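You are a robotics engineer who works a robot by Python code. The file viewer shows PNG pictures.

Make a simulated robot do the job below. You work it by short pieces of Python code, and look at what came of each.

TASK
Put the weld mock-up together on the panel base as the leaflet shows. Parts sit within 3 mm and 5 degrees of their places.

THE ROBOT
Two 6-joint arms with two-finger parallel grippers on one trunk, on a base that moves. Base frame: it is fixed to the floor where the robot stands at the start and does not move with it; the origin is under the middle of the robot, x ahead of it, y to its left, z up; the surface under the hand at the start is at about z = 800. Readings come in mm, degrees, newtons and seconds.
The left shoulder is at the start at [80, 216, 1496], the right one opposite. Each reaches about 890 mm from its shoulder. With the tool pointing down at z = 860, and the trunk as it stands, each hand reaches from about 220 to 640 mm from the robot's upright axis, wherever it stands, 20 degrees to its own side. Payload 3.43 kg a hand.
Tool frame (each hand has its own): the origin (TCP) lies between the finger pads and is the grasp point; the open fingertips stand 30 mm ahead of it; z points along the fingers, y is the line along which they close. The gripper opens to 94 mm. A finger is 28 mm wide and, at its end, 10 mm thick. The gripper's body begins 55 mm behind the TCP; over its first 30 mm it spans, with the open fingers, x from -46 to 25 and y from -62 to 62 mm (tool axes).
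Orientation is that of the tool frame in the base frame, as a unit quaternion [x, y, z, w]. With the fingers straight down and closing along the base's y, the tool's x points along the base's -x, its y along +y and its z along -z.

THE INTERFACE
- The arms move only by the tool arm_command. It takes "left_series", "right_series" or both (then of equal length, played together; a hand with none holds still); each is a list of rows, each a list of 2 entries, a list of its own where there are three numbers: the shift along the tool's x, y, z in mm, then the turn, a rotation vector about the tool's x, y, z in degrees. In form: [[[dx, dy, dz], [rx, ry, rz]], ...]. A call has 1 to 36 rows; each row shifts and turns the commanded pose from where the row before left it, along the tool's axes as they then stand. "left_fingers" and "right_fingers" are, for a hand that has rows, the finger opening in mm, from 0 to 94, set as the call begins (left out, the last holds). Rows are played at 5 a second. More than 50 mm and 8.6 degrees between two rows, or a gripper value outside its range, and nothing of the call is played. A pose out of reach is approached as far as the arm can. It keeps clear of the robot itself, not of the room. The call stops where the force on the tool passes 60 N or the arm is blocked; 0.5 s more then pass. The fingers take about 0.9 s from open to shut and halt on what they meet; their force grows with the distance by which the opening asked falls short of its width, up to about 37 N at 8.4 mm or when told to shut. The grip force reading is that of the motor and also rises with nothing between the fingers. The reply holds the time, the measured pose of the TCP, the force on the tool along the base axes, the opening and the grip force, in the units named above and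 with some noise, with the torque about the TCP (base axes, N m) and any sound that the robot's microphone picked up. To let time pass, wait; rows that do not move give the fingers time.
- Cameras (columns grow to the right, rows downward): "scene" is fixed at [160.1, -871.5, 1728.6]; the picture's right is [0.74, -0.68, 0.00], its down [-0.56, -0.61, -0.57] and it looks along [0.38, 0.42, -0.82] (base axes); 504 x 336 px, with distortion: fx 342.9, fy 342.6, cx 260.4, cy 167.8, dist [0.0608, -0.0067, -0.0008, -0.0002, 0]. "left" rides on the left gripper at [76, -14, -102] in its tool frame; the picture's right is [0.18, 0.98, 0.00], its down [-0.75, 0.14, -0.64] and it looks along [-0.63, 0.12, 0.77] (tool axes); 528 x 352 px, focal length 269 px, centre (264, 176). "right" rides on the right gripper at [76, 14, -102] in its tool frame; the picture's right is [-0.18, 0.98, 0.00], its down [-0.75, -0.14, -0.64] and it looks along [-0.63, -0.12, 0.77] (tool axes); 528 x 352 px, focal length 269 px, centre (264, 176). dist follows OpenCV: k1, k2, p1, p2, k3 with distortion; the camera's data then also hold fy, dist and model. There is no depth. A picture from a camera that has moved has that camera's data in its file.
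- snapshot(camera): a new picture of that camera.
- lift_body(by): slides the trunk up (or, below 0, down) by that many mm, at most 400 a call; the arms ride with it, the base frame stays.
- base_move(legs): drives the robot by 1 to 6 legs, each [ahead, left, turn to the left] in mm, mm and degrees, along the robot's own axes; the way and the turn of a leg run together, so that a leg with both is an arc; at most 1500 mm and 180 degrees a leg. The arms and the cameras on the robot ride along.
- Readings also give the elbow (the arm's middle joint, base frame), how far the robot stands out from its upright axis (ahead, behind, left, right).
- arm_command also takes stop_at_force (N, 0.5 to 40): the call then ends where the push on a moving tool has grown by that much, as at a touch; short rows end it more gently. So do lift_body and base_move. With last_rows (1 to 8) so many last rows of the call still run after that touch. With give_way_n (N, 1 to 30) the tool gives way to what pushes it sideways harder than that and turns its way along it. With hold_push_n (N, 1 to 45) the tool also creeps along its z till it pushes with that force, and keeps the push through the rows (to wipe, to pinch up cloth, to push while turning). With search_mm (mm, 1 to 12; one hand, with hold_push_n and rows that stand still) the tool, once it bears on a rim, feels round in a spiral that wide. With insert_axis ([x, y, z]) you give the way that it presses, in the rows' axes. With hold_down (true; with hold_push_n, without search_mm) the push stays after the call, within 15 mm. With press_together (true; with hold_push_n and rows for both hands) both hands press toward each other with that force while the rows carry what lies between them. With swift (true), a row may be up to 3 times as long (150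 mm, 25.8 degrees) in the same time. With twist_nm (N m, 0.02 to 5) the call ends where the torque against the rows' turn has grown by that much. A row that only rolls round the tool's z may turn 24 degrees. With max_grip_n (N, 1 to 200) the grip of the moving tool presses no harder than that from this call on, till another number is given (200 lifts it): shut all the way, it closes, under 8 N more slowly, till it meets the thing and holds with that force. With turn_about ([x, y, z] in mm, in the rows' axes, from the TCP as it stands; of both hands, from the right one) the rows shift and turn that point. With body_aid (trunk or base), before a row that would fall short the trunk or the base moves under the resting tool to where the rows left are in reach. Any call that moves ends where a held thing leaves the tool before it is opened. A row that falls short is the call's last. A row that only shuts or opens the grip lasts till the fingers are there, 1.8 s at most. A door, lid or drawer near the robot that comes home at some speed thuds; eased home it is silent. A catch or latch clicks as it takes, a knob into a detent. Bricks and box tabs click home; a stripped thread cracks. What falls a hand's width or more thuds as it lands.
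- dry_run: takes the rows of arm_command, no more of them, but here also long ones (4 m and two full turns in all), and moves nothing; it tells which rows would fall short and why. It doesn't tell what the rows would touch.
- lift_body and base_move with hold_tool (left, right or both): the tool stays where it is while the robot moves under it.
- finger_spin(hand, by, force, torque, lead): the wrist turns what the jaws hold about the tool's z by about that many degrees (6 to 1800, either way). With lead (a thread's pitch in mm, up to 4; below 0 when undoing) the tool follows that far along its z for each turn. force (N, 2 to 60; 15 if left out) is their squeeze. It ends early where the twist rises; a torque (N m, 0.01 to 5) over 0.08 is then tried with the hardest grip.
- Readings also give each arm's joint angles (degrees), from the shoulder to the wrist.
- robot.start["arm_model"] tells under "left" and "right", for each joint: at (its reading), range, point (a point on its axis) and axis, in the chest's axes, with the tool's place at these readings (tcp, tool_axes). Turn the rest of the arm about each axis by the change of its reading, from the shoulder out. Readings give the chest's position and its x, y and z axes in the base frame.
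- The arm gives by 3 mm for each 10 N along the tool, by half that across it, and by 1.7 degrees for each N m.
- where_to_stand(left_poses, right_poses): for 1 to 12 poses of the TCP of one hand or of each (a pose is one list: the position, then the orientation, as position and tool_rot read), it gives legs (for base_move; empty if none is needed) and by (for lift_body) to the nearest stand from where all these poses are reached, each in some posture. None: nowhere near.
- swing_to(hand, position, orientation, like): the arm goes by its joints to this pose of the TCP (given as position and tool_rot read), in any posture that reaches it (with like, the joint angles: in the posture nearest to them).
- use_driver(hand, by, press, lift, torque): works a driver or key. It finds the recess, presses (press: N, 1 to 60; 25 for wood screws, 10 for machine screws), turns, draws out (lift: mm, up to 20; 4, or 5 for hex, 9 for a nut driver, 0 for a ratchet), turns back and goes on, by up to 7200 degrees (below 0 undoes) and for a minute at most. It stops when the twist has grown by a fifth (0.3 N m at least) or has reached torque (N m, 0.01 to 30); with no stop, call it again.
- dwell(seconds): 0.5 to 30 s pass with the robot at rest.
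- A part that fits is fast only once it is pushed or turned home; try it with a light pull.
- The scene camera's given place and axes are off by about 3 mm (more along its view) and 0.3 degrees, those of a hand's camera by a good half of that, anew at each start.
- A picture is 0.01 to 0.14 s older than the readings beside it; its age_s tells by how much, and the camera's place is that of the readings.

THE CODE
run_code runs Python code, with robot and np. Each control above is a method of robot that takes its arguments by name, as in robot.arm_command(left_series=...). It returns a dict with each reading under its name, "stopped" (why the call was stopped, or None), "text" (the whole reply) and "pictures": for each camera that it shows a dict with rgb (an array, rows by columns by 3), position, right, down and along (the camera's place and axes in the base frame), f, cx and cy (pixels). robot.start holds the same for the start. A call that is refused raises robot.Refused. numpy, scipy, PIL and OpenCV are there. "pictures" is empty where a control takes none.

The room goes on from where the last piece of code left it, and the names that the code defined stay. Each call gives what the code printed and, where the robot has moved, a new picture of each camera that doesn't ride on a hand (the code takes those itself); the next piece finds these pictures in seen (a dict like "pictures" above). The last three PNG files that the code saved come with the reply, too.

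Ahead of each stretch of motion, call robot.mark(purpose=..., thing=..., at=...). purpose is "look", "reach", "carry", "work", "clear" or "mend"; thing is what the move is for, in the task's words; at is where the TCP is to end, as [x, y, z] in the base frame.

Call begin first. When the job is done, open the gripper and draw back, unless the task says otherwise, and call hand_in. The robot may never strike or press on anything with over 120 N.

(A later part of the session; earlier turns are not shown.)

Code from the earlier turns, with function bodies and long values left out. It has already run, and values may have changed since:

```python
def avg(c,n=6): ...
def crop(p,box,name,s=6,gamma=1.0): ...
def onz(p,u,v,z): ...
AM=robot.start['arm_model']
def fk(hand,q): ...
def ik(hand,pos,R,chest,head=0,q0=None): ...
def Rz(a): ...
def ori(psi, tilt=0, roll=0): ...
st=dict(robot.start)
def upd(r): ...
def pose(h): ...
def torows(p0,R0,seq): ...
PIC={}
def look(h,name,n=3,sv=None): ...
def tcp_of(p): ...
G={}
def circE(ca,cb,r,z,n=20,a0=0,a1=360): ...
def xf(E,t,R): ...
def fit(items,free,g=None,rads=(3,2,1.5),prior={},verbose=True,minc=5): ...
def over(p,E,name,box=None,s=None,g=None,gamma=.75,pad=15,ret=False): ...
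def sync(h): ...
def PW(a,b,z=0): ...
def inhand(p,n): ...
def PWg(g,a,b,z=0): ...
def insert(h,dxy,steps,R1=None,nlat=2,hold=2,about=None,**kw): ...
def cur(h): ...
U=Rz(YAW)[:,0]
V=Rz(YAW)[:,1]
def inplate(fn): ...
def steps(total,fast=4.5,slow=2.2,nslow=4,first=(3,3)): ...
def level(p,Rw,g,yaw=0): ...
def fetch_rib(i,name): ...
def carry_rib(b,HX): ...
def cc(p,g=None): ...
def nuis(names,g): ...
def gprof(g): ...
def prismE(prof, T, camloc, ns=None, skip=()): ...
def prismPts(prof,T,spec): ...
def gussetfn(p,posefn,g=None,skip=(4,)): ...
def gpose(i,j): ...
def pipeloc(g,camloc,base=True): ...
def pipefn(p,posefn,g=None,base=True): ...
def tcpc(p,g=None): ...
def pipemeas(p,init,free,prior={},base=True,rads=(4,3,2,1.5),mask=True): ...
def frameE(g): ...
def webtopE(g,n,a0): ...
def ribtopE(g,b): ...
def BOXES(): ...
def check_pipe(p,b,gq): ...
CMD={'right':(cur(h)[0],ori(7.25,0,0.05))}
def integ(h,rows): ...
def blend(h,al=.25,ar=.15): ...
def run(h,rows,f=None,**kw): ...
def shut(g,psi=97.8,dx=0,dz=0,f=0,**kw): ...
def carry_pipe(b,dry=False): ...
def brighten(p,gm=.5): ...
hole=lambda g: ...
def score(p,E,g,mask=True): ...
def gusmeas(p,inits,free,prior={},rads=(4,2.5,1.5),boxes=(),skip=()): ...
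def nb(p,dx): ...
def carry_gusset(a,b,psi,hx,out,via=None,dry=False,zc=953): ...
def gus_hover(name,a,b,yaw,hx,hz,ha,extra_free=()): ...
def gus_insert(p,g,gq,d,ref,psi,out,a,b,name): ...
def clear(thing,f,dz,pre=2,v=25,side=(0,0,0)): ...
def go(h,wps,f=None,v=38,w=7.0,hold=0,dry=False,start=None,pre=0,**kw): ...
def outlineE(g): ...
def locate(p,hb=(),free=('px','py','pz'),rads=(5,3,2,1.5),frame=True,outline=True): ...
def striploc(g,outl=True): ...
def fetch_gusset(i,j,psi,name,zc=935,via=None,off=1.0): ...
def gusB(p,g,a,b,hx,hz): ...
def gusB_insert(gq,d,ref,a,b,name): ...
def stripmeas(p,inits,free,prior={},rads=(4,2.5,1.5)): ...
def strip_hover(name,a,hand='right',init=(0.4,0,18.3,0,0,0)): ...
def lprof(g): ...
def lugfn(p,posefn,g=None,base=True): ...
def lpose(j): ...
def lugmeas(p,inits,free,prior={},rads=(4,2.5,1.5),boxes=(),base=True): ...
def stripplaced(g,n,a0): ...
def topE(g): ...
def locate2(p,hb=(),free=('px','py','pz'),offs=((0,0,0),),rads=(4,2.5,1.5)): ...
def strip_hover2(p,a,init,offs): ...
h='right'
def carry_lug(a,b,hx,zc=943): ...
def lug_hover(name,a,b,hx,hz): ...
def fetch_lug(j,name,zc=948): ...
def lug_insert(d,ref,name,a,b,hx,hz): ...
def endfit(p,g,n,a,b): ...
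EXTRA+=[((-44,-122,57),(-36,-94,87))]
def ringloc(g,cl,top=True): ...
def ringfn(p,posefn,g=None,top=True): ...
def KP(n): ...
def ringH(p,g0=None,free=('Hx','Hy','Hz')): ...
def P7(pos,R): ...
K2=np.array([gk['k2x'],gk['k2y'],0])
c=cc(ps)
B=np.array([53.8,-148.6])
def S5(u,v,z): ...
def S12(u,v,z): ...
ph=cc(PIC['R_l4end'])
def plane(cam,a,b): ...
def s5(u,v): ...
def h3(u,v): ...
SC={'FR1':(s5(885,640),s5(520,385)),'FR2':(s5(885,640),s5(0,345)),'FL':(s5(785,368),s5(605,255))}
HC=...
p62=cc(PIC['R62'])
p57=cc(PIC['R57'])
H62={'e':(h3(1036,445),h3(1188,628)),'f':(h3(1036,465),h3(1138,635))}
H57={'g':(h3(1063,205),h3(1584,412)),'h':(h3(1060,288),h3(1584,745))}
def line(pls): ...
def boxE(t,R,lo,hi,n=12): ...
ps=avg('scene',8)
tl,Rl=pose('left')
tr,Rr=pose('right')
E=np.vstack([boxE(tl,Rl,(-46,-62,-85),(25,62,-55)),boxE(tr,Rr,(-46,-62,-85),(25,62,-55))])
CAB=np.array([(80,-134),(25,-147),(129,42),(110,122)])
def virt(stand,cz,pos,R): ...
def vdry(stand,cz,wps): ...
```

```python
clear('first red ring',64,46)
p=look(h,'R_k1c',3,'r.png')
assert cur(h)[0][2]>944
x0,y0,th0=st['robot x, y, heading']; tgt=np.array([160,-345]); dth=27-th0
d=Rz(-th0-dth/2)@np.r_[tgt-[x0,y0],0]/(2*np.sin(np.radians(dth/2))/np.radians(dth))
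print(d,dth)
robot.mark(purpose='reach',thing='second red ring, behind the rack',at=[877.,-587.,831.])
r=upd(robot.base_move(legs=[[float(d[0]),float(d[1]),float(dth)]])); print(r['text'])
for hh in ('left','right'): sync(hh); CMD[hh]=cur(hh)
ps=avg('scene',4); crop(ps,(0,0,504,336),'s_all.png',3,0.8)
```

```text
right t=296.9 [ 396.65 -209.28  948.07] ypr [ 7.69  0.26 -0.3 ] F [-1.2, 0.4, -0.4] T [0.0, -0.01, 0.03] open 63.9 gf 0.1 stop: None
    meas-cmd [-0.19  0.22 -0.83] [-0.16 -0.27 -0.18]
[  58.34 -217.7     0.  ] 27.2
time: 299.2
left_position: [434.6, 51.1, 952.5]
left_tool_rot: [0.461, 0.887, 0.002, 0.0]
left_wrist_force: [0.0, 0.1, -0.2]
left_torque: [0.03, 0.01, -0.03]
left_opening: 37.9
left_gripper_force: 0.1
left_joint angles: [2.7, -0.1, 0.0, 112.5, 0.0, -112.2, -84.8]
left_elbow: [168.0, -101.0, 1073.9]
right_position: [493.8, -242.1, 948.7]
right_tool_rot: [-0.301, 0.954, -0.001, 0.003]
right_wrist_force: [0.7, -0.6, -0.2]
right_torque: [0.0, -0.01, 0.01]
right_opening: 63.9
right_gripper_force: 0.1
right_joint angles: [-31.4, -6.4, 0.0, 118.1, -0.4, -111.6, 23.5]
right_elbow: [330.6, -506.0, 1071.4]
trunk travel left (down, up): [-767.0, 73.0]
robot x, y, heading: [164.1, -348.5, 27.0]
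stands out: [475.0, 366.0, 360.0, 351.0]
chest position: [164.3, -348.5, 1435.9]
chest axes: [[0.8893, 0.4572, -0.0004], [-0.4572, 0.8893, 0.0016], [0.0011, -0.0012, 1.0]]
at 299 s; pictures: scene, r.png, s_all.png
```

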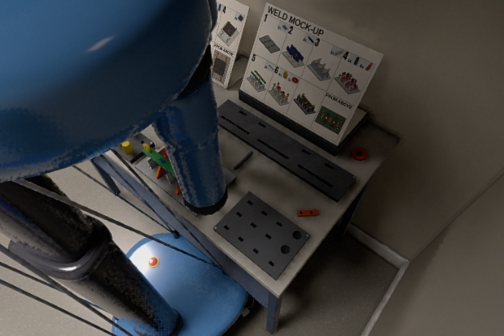

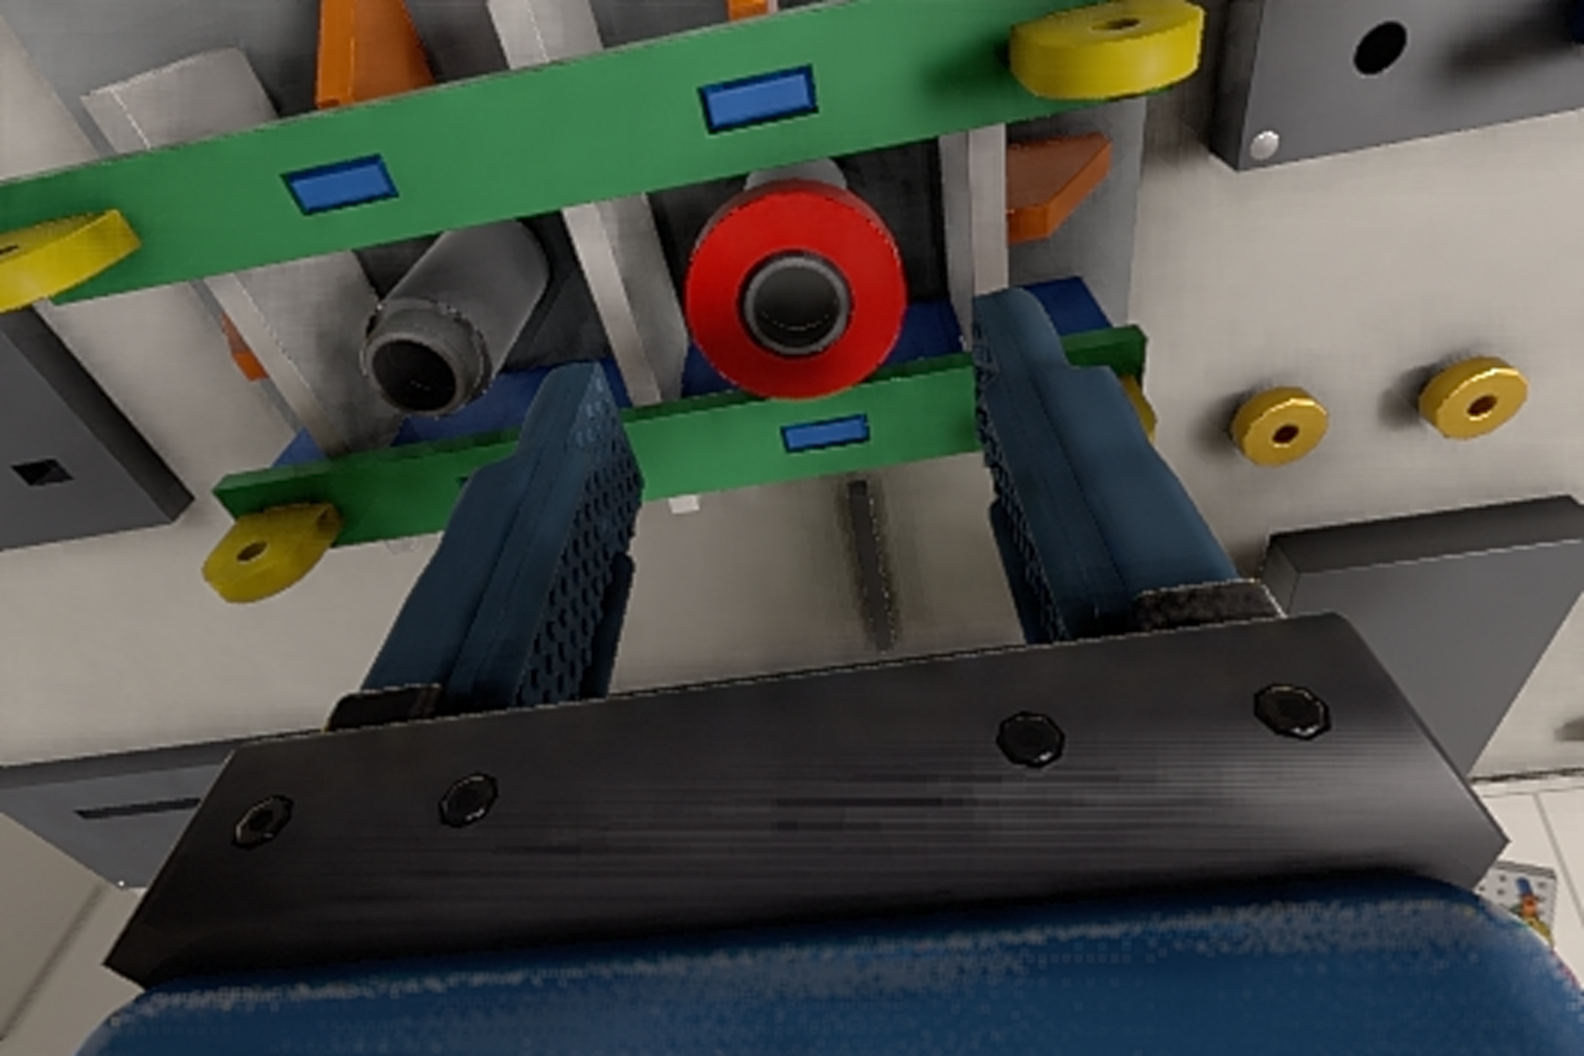

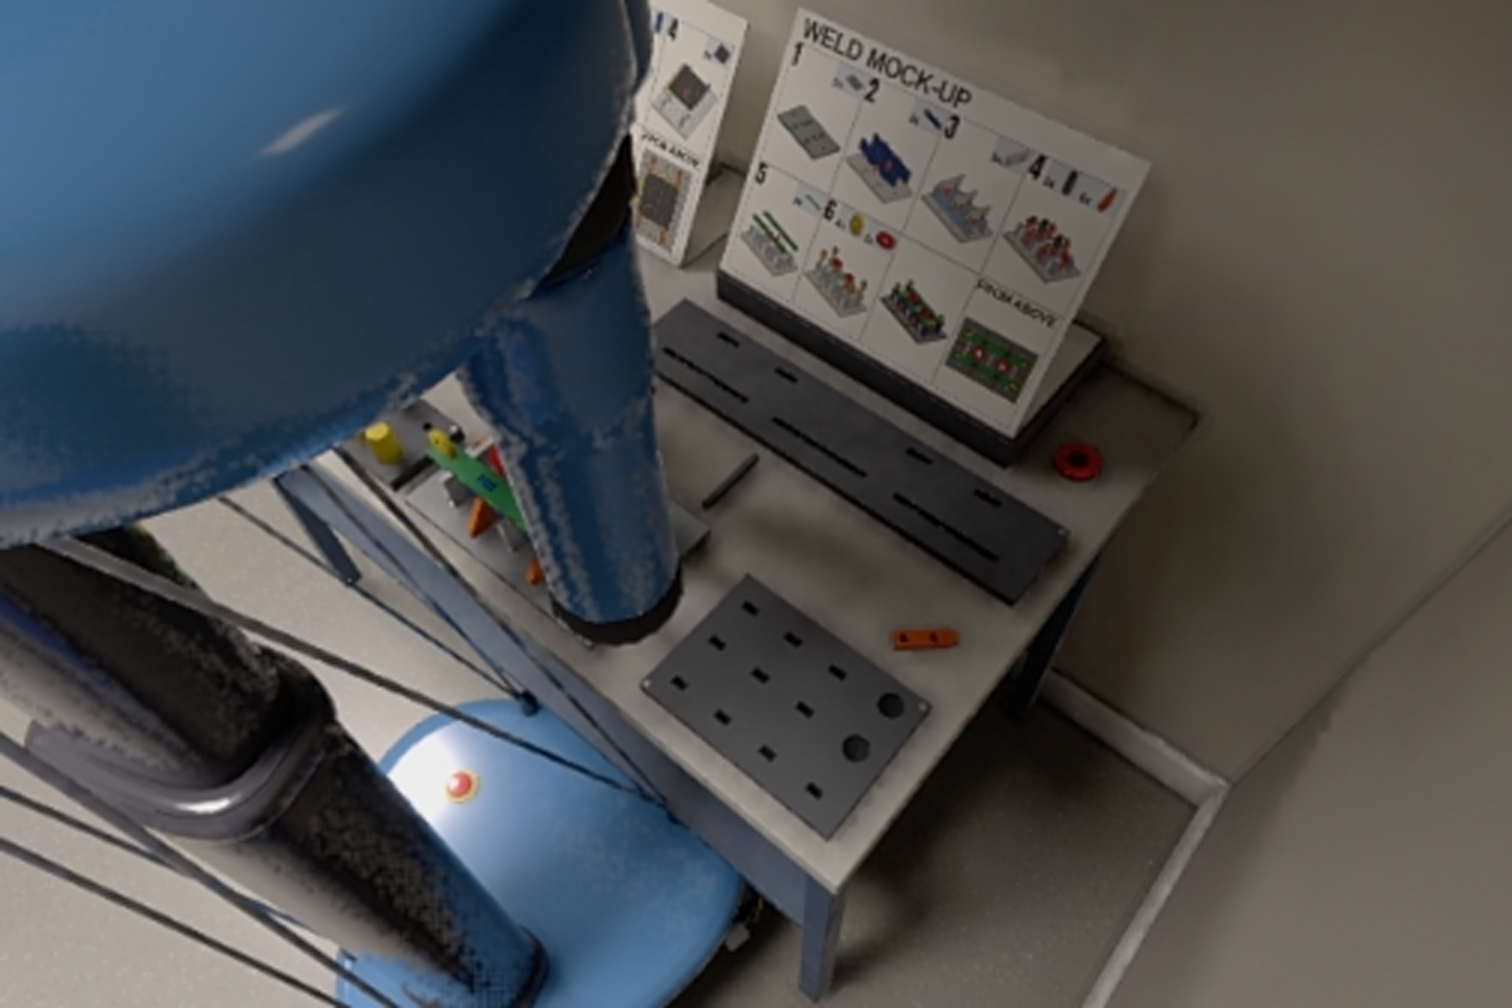

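```python
gp,its=locate2(PIC['R_k1c']); gq=dict(gp); gq.update(k1x=PWg(gp,0,45,68)[0],k1y=PWg(gp,0,45,68)[1],k1z=PWg(gp,0,45,68)[2])
pp=PIC['R_k1c']; t_,R_=KP('k1')(gq); cl=cc(pp)['position']-t_; az=np.degrees(np.arctan2(cl[1],cl[0]))
fn=lambda g: xf(np.vstack([circE(0,0,g['kR'],0,22,az+95,az+265),circE(0,0,g['kR'],-g['kT'],14,az-60,az+60)]),*KP('k1')(g))
fit([(pp,fn,True)],['k1x','k1y','k1z'],g=gq,rads=(2,1.5,1.2)); print('ring1 - place',KP('k1')(gq)[0]-PWg(gp,0,45,68))
ch=np.array(st['chest position']); stand=(ch[0],ch[1],27.1)
for cz in (1435.6,1425,1415,1405):
    for nm,pos,R in [('ring',K2-5*V+[0,0,831],ori(97.8)),('pipe hi',PW(20,-65,128),ori(7.8))]:
        q,e,el=ik('right',pos,R,[ch[0],ch[1],cz],27.1,q0=[30,40,0,40,0,-70,-100] if nm=='ring' else None); print(cz,nm,round(e,1),np.round(q))
W=[((680,-500,930),ori(75)),((775,-612,900),ori(97.8)),(K2-20*V+[0,0,874],None,30)]
go(h,W+[(K2-5*V+[0,0,831],None)],dry=True)
```

```text
px=403.13(0.05) py=-253.91(0.04) pz=817.55(0.09)
   n,med|r|: [(148, 0.24), (67, 0.23), (8, 0.52)]
score 161
k1x=396.23(0.15) k1y=-209.49(0.08) k1z=886.28(0.36)
   n,med|r|: [(34, 0.15)]
ring1 - place [-0.79 -0.16  0.72]
1435.6 ring 0.0 [  36.   43.    0.   23.   -0.  -66. -107.]
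1435.6 pipe hi 0.0 [ -35.  -22.    0.  130.    0. -108.   55.]
1425 ring 0.0 [  36.   40.    0.   31.    0.  -71. -107.]
1425 pipe hi 0.0 [ -35.  -21.    0.  132.    0. -111.   55.]
1415 ring 0.0 [  36.   38.    0.   36.    0.  -75. -107.]
1415 pipe hi 0.0 [ -35.  -21.    0.  133.    0. -113.   55.]
1405 ring 0.0 [  36.   37.    0.   41.    0.  -78. -107.]
1405 pipe hi 0.0 [ -35.  -20.    0.  135.    0. -115.   55.]
19 every row is in reach
at 299 s; pictures: scene
```

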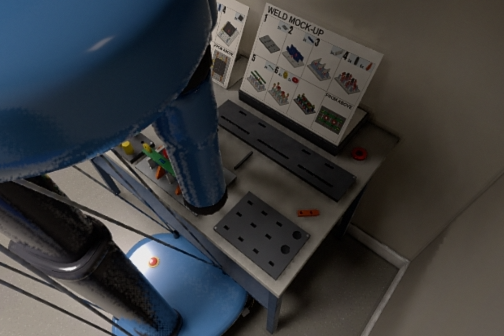

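```python
go(h,W,hold=2)
p=look(h,'R_k2',4,'r.png')
G.update(k2x=877.1,k2y=-587.3,k2z=813.2)
g=dict(G); fn=ringfn(p,KP('k2')); its=[(p,fn,True)]
fit(its,['k2x','k2y'],g=g,rads=(7,4,2.5,1.5)); fit(its,['k2x','k2y','k2z'],g=g,rads=(1.5,1.2))
over(p,fn(g),'o.png',(150,40,400,260),5)
```

```text
right t=303.5 [ 880.06 -608.1   875.89] ypr [97.98 -0.16 -0.17] F [-0.7, 0.3, 0.5] T [0.01, 0.01, -0.02] open 63.9 gf 0.0 stop: None
    meas-cmd [-0.32 -0.17  2.29] [-0.13 -0.19  0.18]
k2x=873.37(0.06) k2y=-586.70(0.05)
   n,med|r|: [(69, 0.14)]
k2x=873.37(0.06) k2y=-587.04(0.21) k2z=813.76(0.34)
   n,med|r|: [(68, 0.11)]
o.png (150, 40, 400, 260) 5
at 303 s; pictures: scene, r.png, o.png
```

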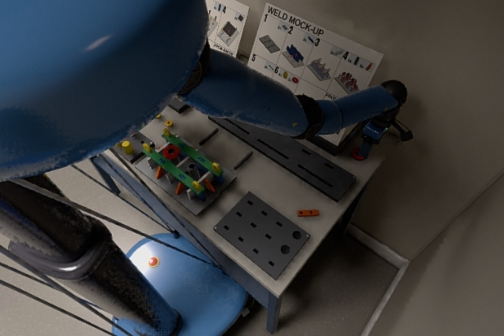

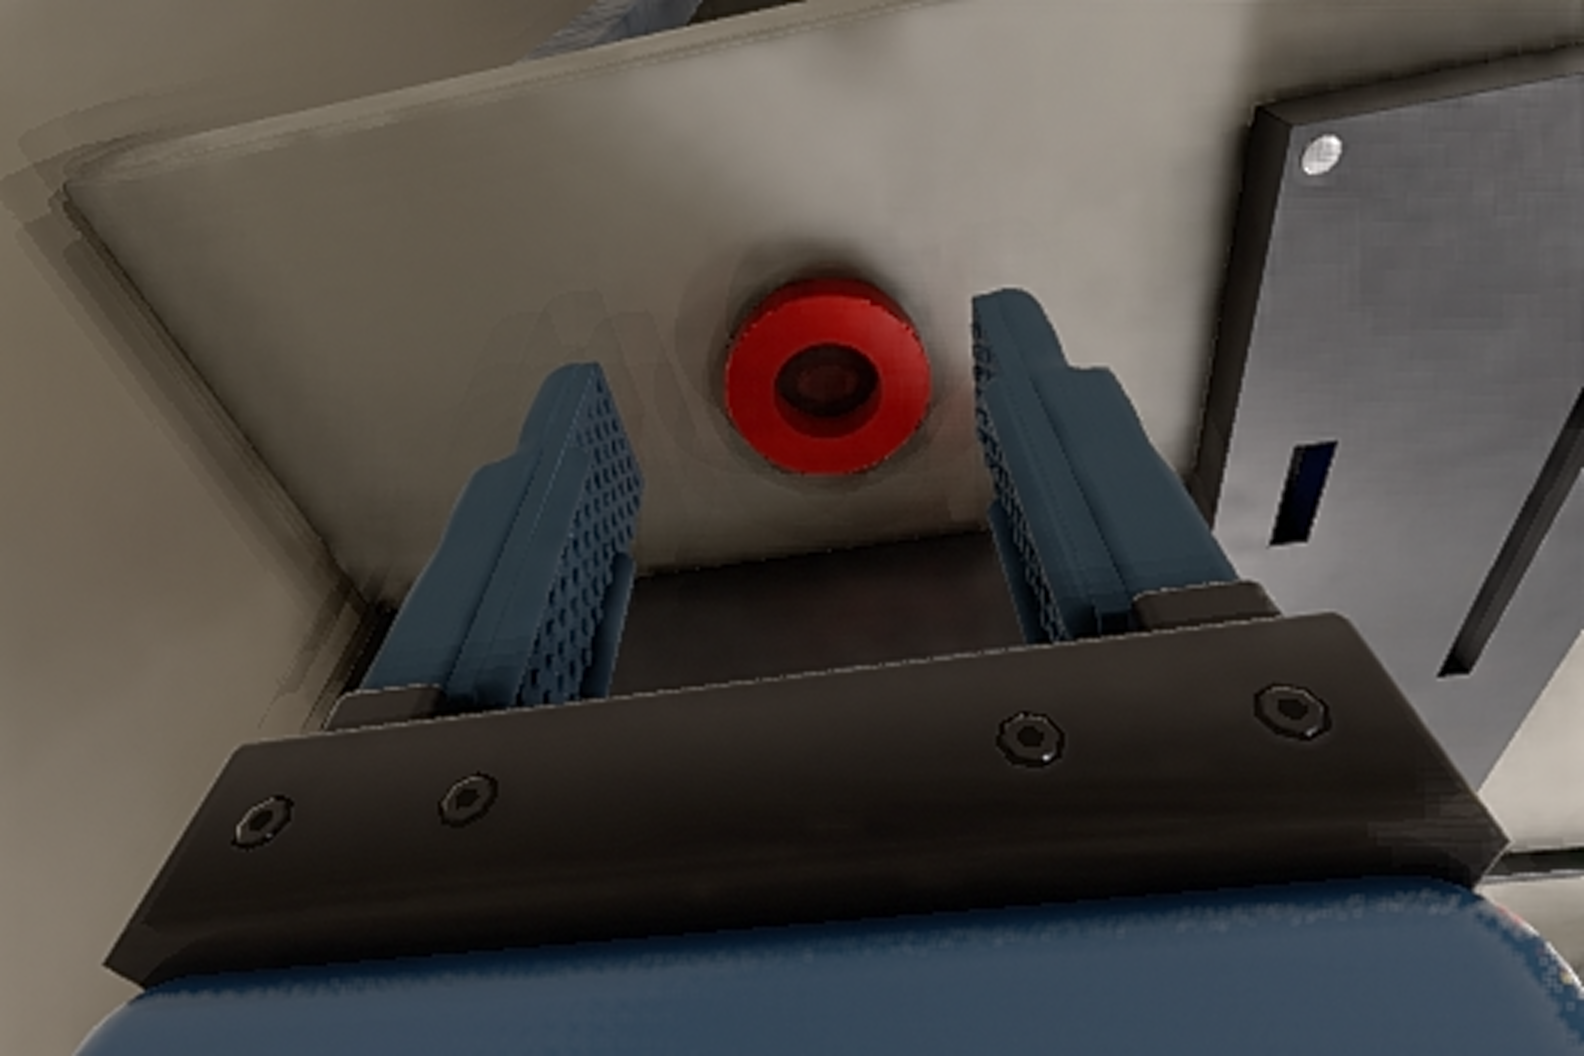

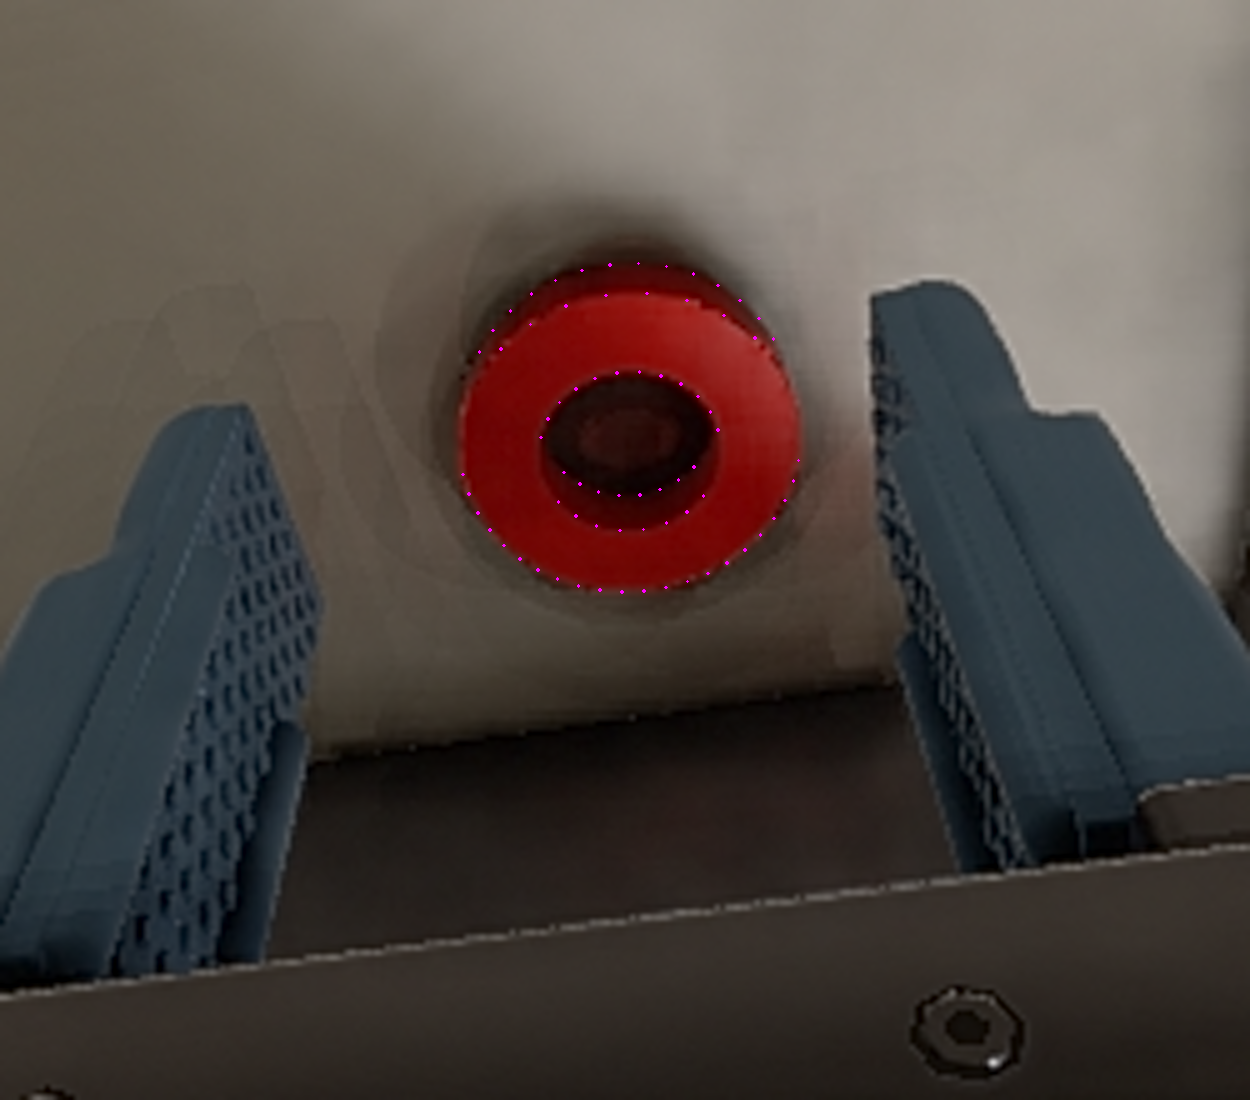

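```python
cp=cc(p); k2=np.array([g['k2x'],g['k2y'],g['k2z']])
gap=[(onz(cp,u/3,v/3,k2[2]-10)-k2)@V for u,v in [(650,577),(960,533)]]; print('gap to box',gap)
assert min(gap)>54
t,_=tcp_of(p); d=k2-3*V+[0,0,18.3]-t; e=CMD[h][0]+d
go(h,[(e+[0,0,20]-2*V,ori(97.8),6),(e,None,5)],hold=2,stop_at_force=6)
p=look(h,'R_k2g',3,'r.png')
g,fn=ringH(p,(-3,0,18,0,0,0))
over(p,fn(g),'o.png',(170,50,370,210),6); print(st['right_joint angles'],st['chest position'])
```

```text
gap to box [np.float64(58.61535023832825), np.float64(57.881777381786826)]
right t=306.6 [ 873.09 -589.27  831.8 ] ypr [98.01 -0.13 -0.09] F [-0.3, 0.5, -0.3] T [-0.03, 0.03, 0.0] open 63.9 gf 0.2 stop: None
    read [872.5, -588.3, 831.8] meanF [0.1, -0.04, -0.22] 
    meas-cmd [-0.64  0.3   1.05] [-0.12 -0.11  0.21]
Hx=-3.00(0.13) Hy=0.01(0.06) Hz=17.93(0.21)
   n,med|r|: [(72, 0.17)]
o.png (170, 50, 370, 210) 6
[36.2, 39.9, 0.0, 29.9, 0.0, -69.6, -107.0] [163.3, -346.6, 1435.3]
at 307 s; pictures: scene, r.png, o.png
```

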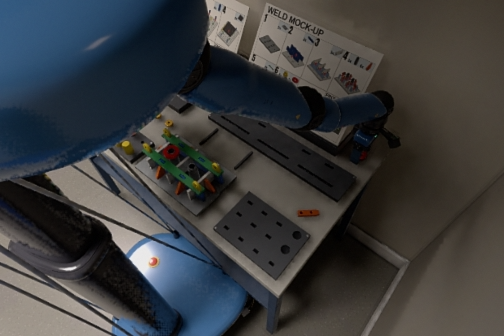

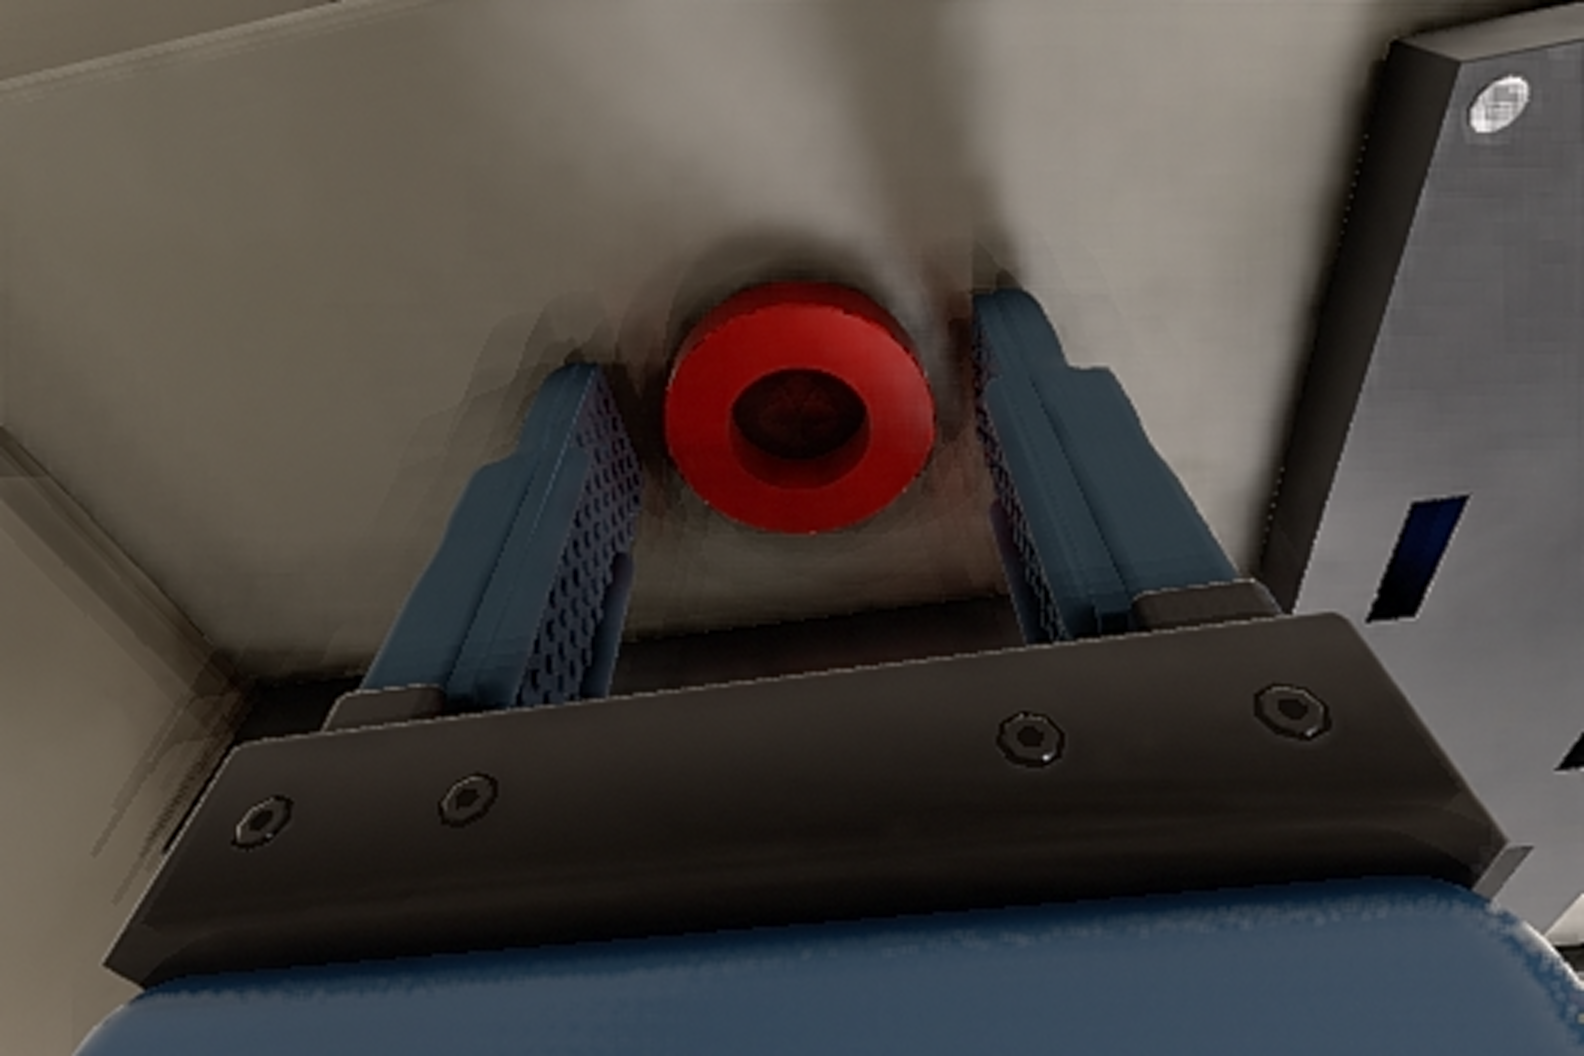

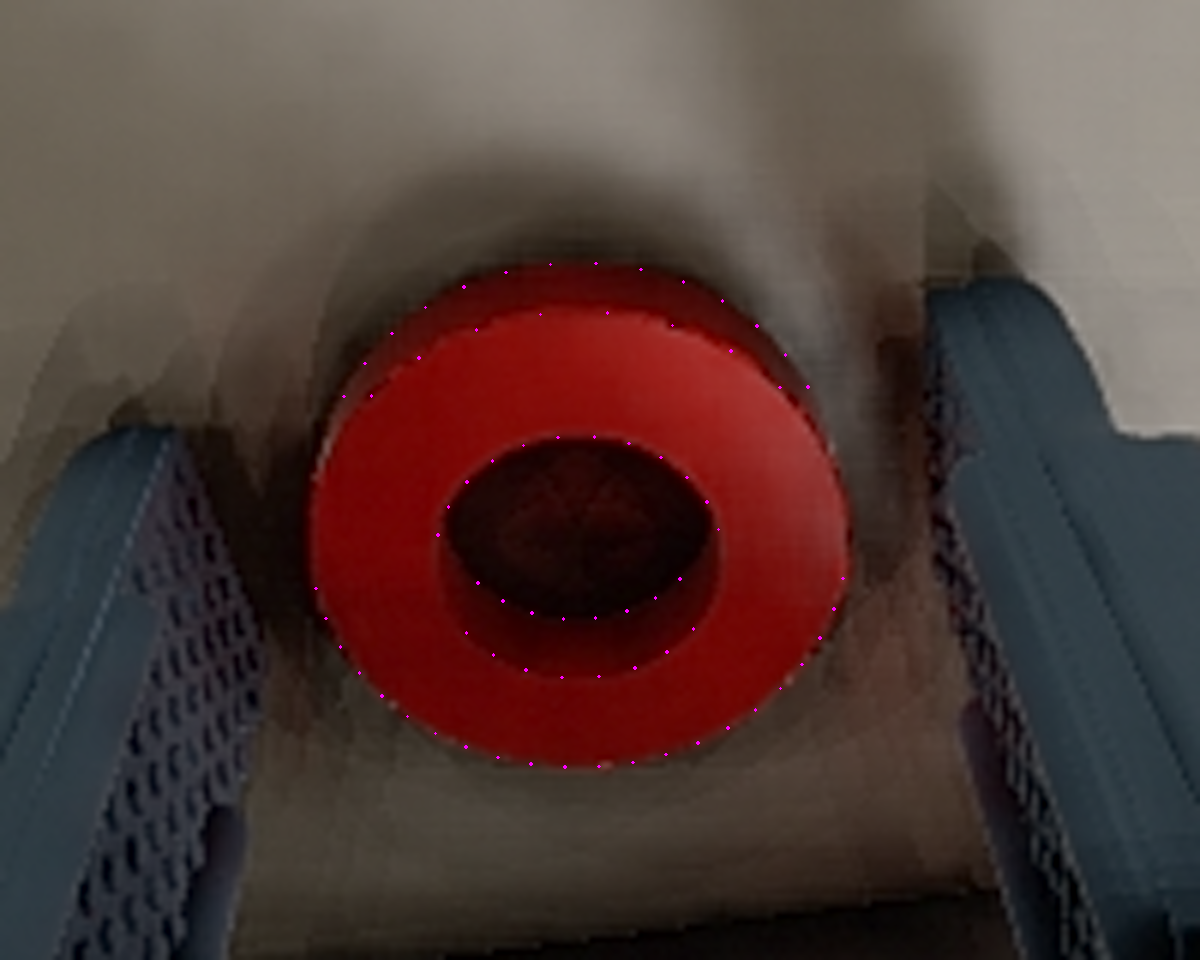

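```python
shut(g,psi=97.8)
p=look(h,'R_k2h',3); g,fn=ringH(p,(-3,-.4,17.8,0,0,0)); gH=dict(g); print(st['right_opening'])
assert 42<st['right_opening']<50
t0=CMD[h][0]; e=PW(0,-45,68+7.5+27.5)-ori(7.8)@[g['Hx'],g['Hy'],0]
robot.mark(purpose='carry',thing='second red ring onto the right pipe',at=[float(x) for x in e-[0,0,17.5]])
W=[(t0+[0,0,20]-5*V-3*U,None,18),(t0+[0,0,50]-10*V-50*U,None,32),((735,-590,915),ori(88)),((600,-455,945),ori(48)),((480,-350,950),ori(16)),(e+[18,-12,24],ori(7.8),30),(e,None,16)]
go(h,W,hold=2,w=8)
p=look(h,'R_k2i',4,'r.png')
g,fn=ringH(p,(gH['Hx'],gH['Hy'],gH['Hz'],0,0,0))
over(p,fn(g),'o.png',(170,30,370,210),6)
```

```text
right t=308.1 [ 874.   -589.25  832.28] ypr [97.53 -0.16 -0.13] F [0.3, -0.5, 0.2] T [0.0, -0.01, 0.0] open 46.0 gf 36.8 stop: None
    meas-cmd [-0.09  0.01  1.23] [-0.14 -0.15 -0.27]
Hx=-3.18(0.12) Hy=-0.30(0.06) Hz=17.34(0.20)
   n,med|r|: [(66, 0.19)]
46.0
right t=312.9 [ 406.61 -295.58  919.88] ypr [ 7.71 -0.07 -0.05] F [0.0, 0.0, -0.1] T [0.01, -0.01, -0.01] open 46.0 gf 37.2 stop: None
    meas-cmd [-0.    1.97 -0.41] [-0.06  0.06 -0.09]
Hx=-3.61(0.15) Hy=-0.43(0.06) Hz=18.10(0.24)
   n,med|r|: [(67, 0.26)]
o.png (170, 30, 370, 210) 6
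at 313 s; pictures: scene, r.png, o.png
```

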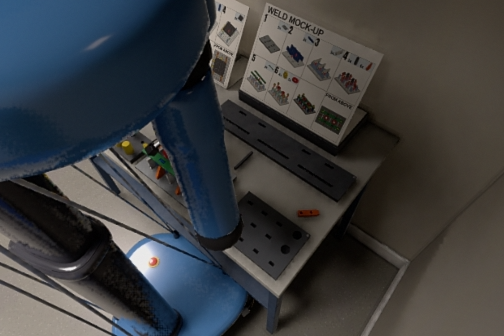

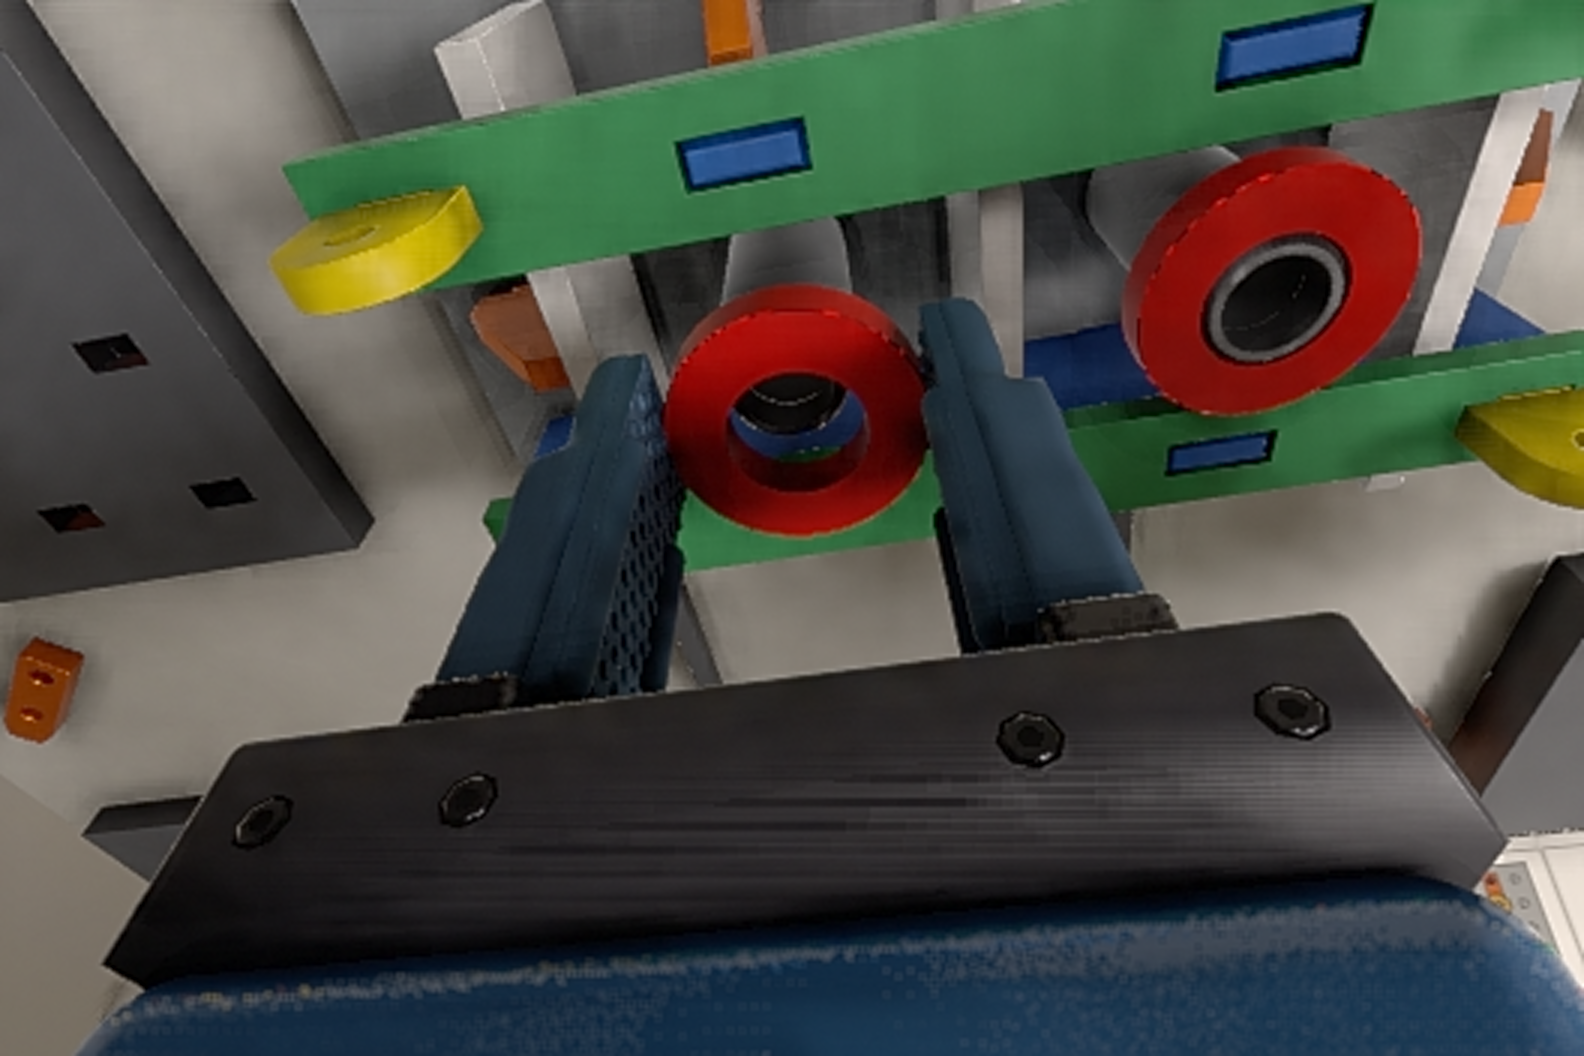

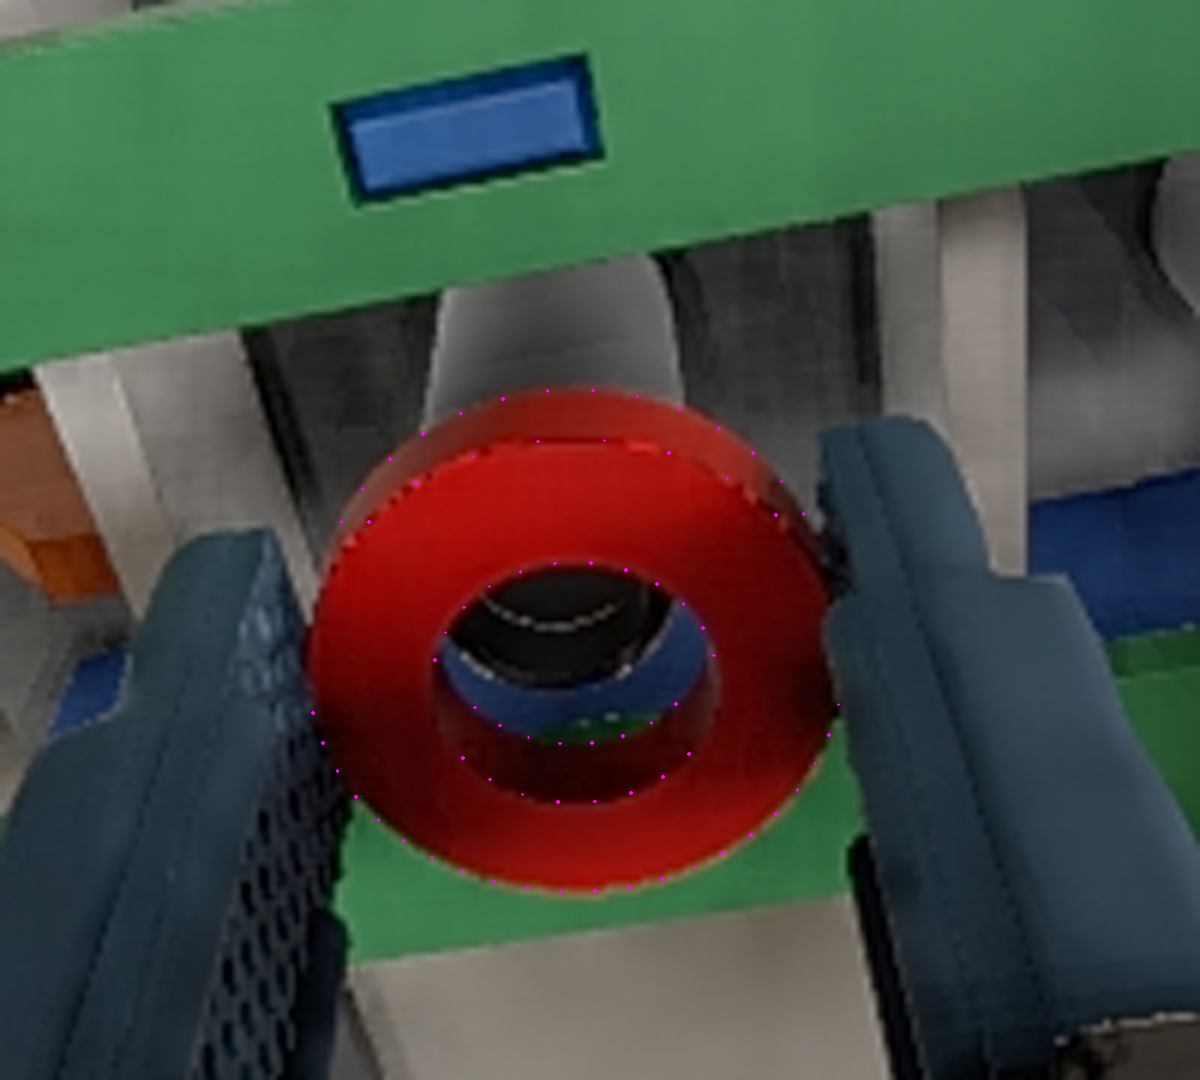

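```python
EXTRA+=[((-22,23,58),(22,67,67.5))]
gH=dict(g); gH.update(Hx=-3.35,Hy=-0.38,Hz=17.7)
rp,rR=inhand(p,'H')(gH)
gp,its=locate2(p,hb=[(rp,rR,(-24,-24,-10),(24,24,0))],offs=[(0,0,0),(0,1.5,0),(-1.5,0,0),(1.5,0,0),(0,-1.5,0)])
E=np.vstack([i[1](gp) for i in its]+[inplate(lambda g:np.vstack([circE(0,-45,g['pr2'],g['pH'],36),circE(0,-45,g['pr'],g['pH'],24),circE(0,45,g['pr'],g['pH'],24),circE(0,45,g['kR'],g['pH'],36)]))(gp)])
over(p,E,'o.png',(120,0,500,230),4)
over(p,E,'o2.png',(225,100,305,170),14)
tg=PWg(gp,0,-45,58); dd=tg-(rp-[0,0,9.8]); print('ring bottom',rp-[0,0,9.8],'target',tg,'d',dd)
```

```text
px=403.52(0.05) py=-252.59(0.05) pz=817.53(0.07)
   n,med|r|: [(120, 0.24), (47, 0.51), (4, 0.58)]
score 103
o.png (120, 0, 500, 230) 4
o2.png (225, 100, 305, 170) 14
ring bottom [ 409.97 -295.53  892.37] target [ 409.63 -297.18  875.53] d [ -0.34  -1.65 -16.84]
at 313 s; pictures: o.png, o2.png
```

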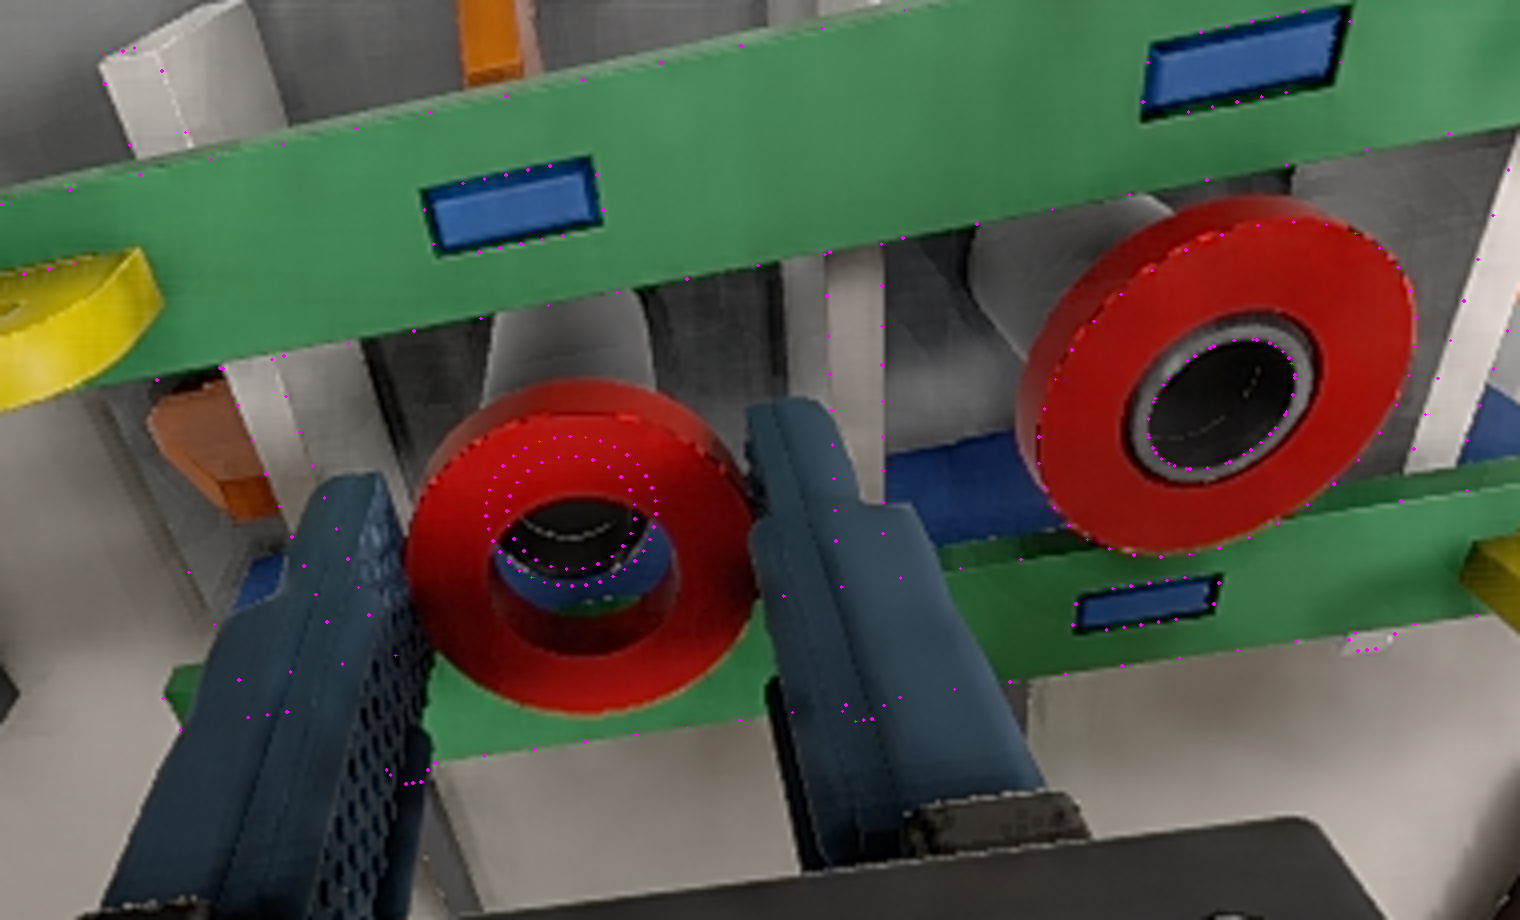

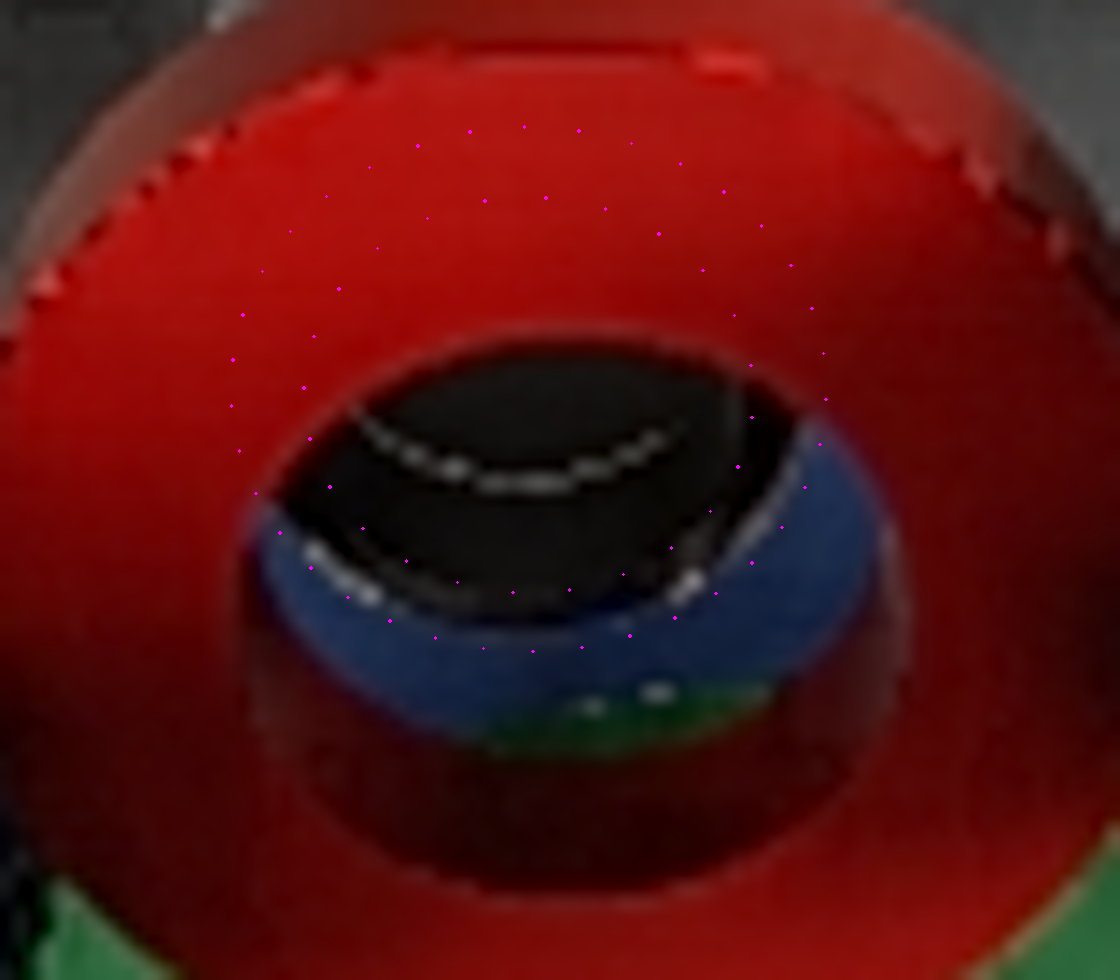

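```python
insert(h,(-0.5,-1.7),steps(18.3,fast=2.2,slow=1.8,first=(2,2.2)),ori(7.8),about=rp,stop_at_force=8)
p=look(h,'R_k2s',4,'r.png')
g,fn=ringH(p,(-3.35,-0.38,17.7,0,0,0)); rp,rR=inhand(p,'H')(g)
gp,its=locate2(p,hb=[(rp,rR,(-24,-24,-10),(24,24,0))])
tg=PWg(gp,0,-45,58); print('d',tg-(rp-[0,0,9.8]))
over(p,np.vstack([fn(g),inplate(lambda g:circE(0,-45,g['pr'],g['pH'],24))(gp)]),'o.png',(190,70,350,200),8)
```

```text
right t=315.4 [ 405.72 -298.48  903.32] ypr [ 7.88  0.04 -0.07] F [-0.2, 0.0, 3.6] T [-0.03, 0.03, -0.01] open 46.0 gf 37.2 stop: None
    read [405.4, -297.8, 902.9] meanF [0.4, 0.29, 3.31] 
    meas-cmd [-0.32  0.79 -0.26] [-0.12 -0.    0.01]
Hx=-3.16(0.13) Hy=-0.40(0.06) Hz=17.20(0.24)
   n,med|r|: [(59, 0.2)]
px=402.59(0.04) py=-253.53(0.04) pz=818.64(0.06)
   n,med|r|: [(150, 0.29), (40, 0.41), (4, 0.82)]
score 118
d [-0.22  0.35  0.31]
o.png (190, 70, 350, 200) 8
at 315 s; pictures: scene, r.png, o.png
```

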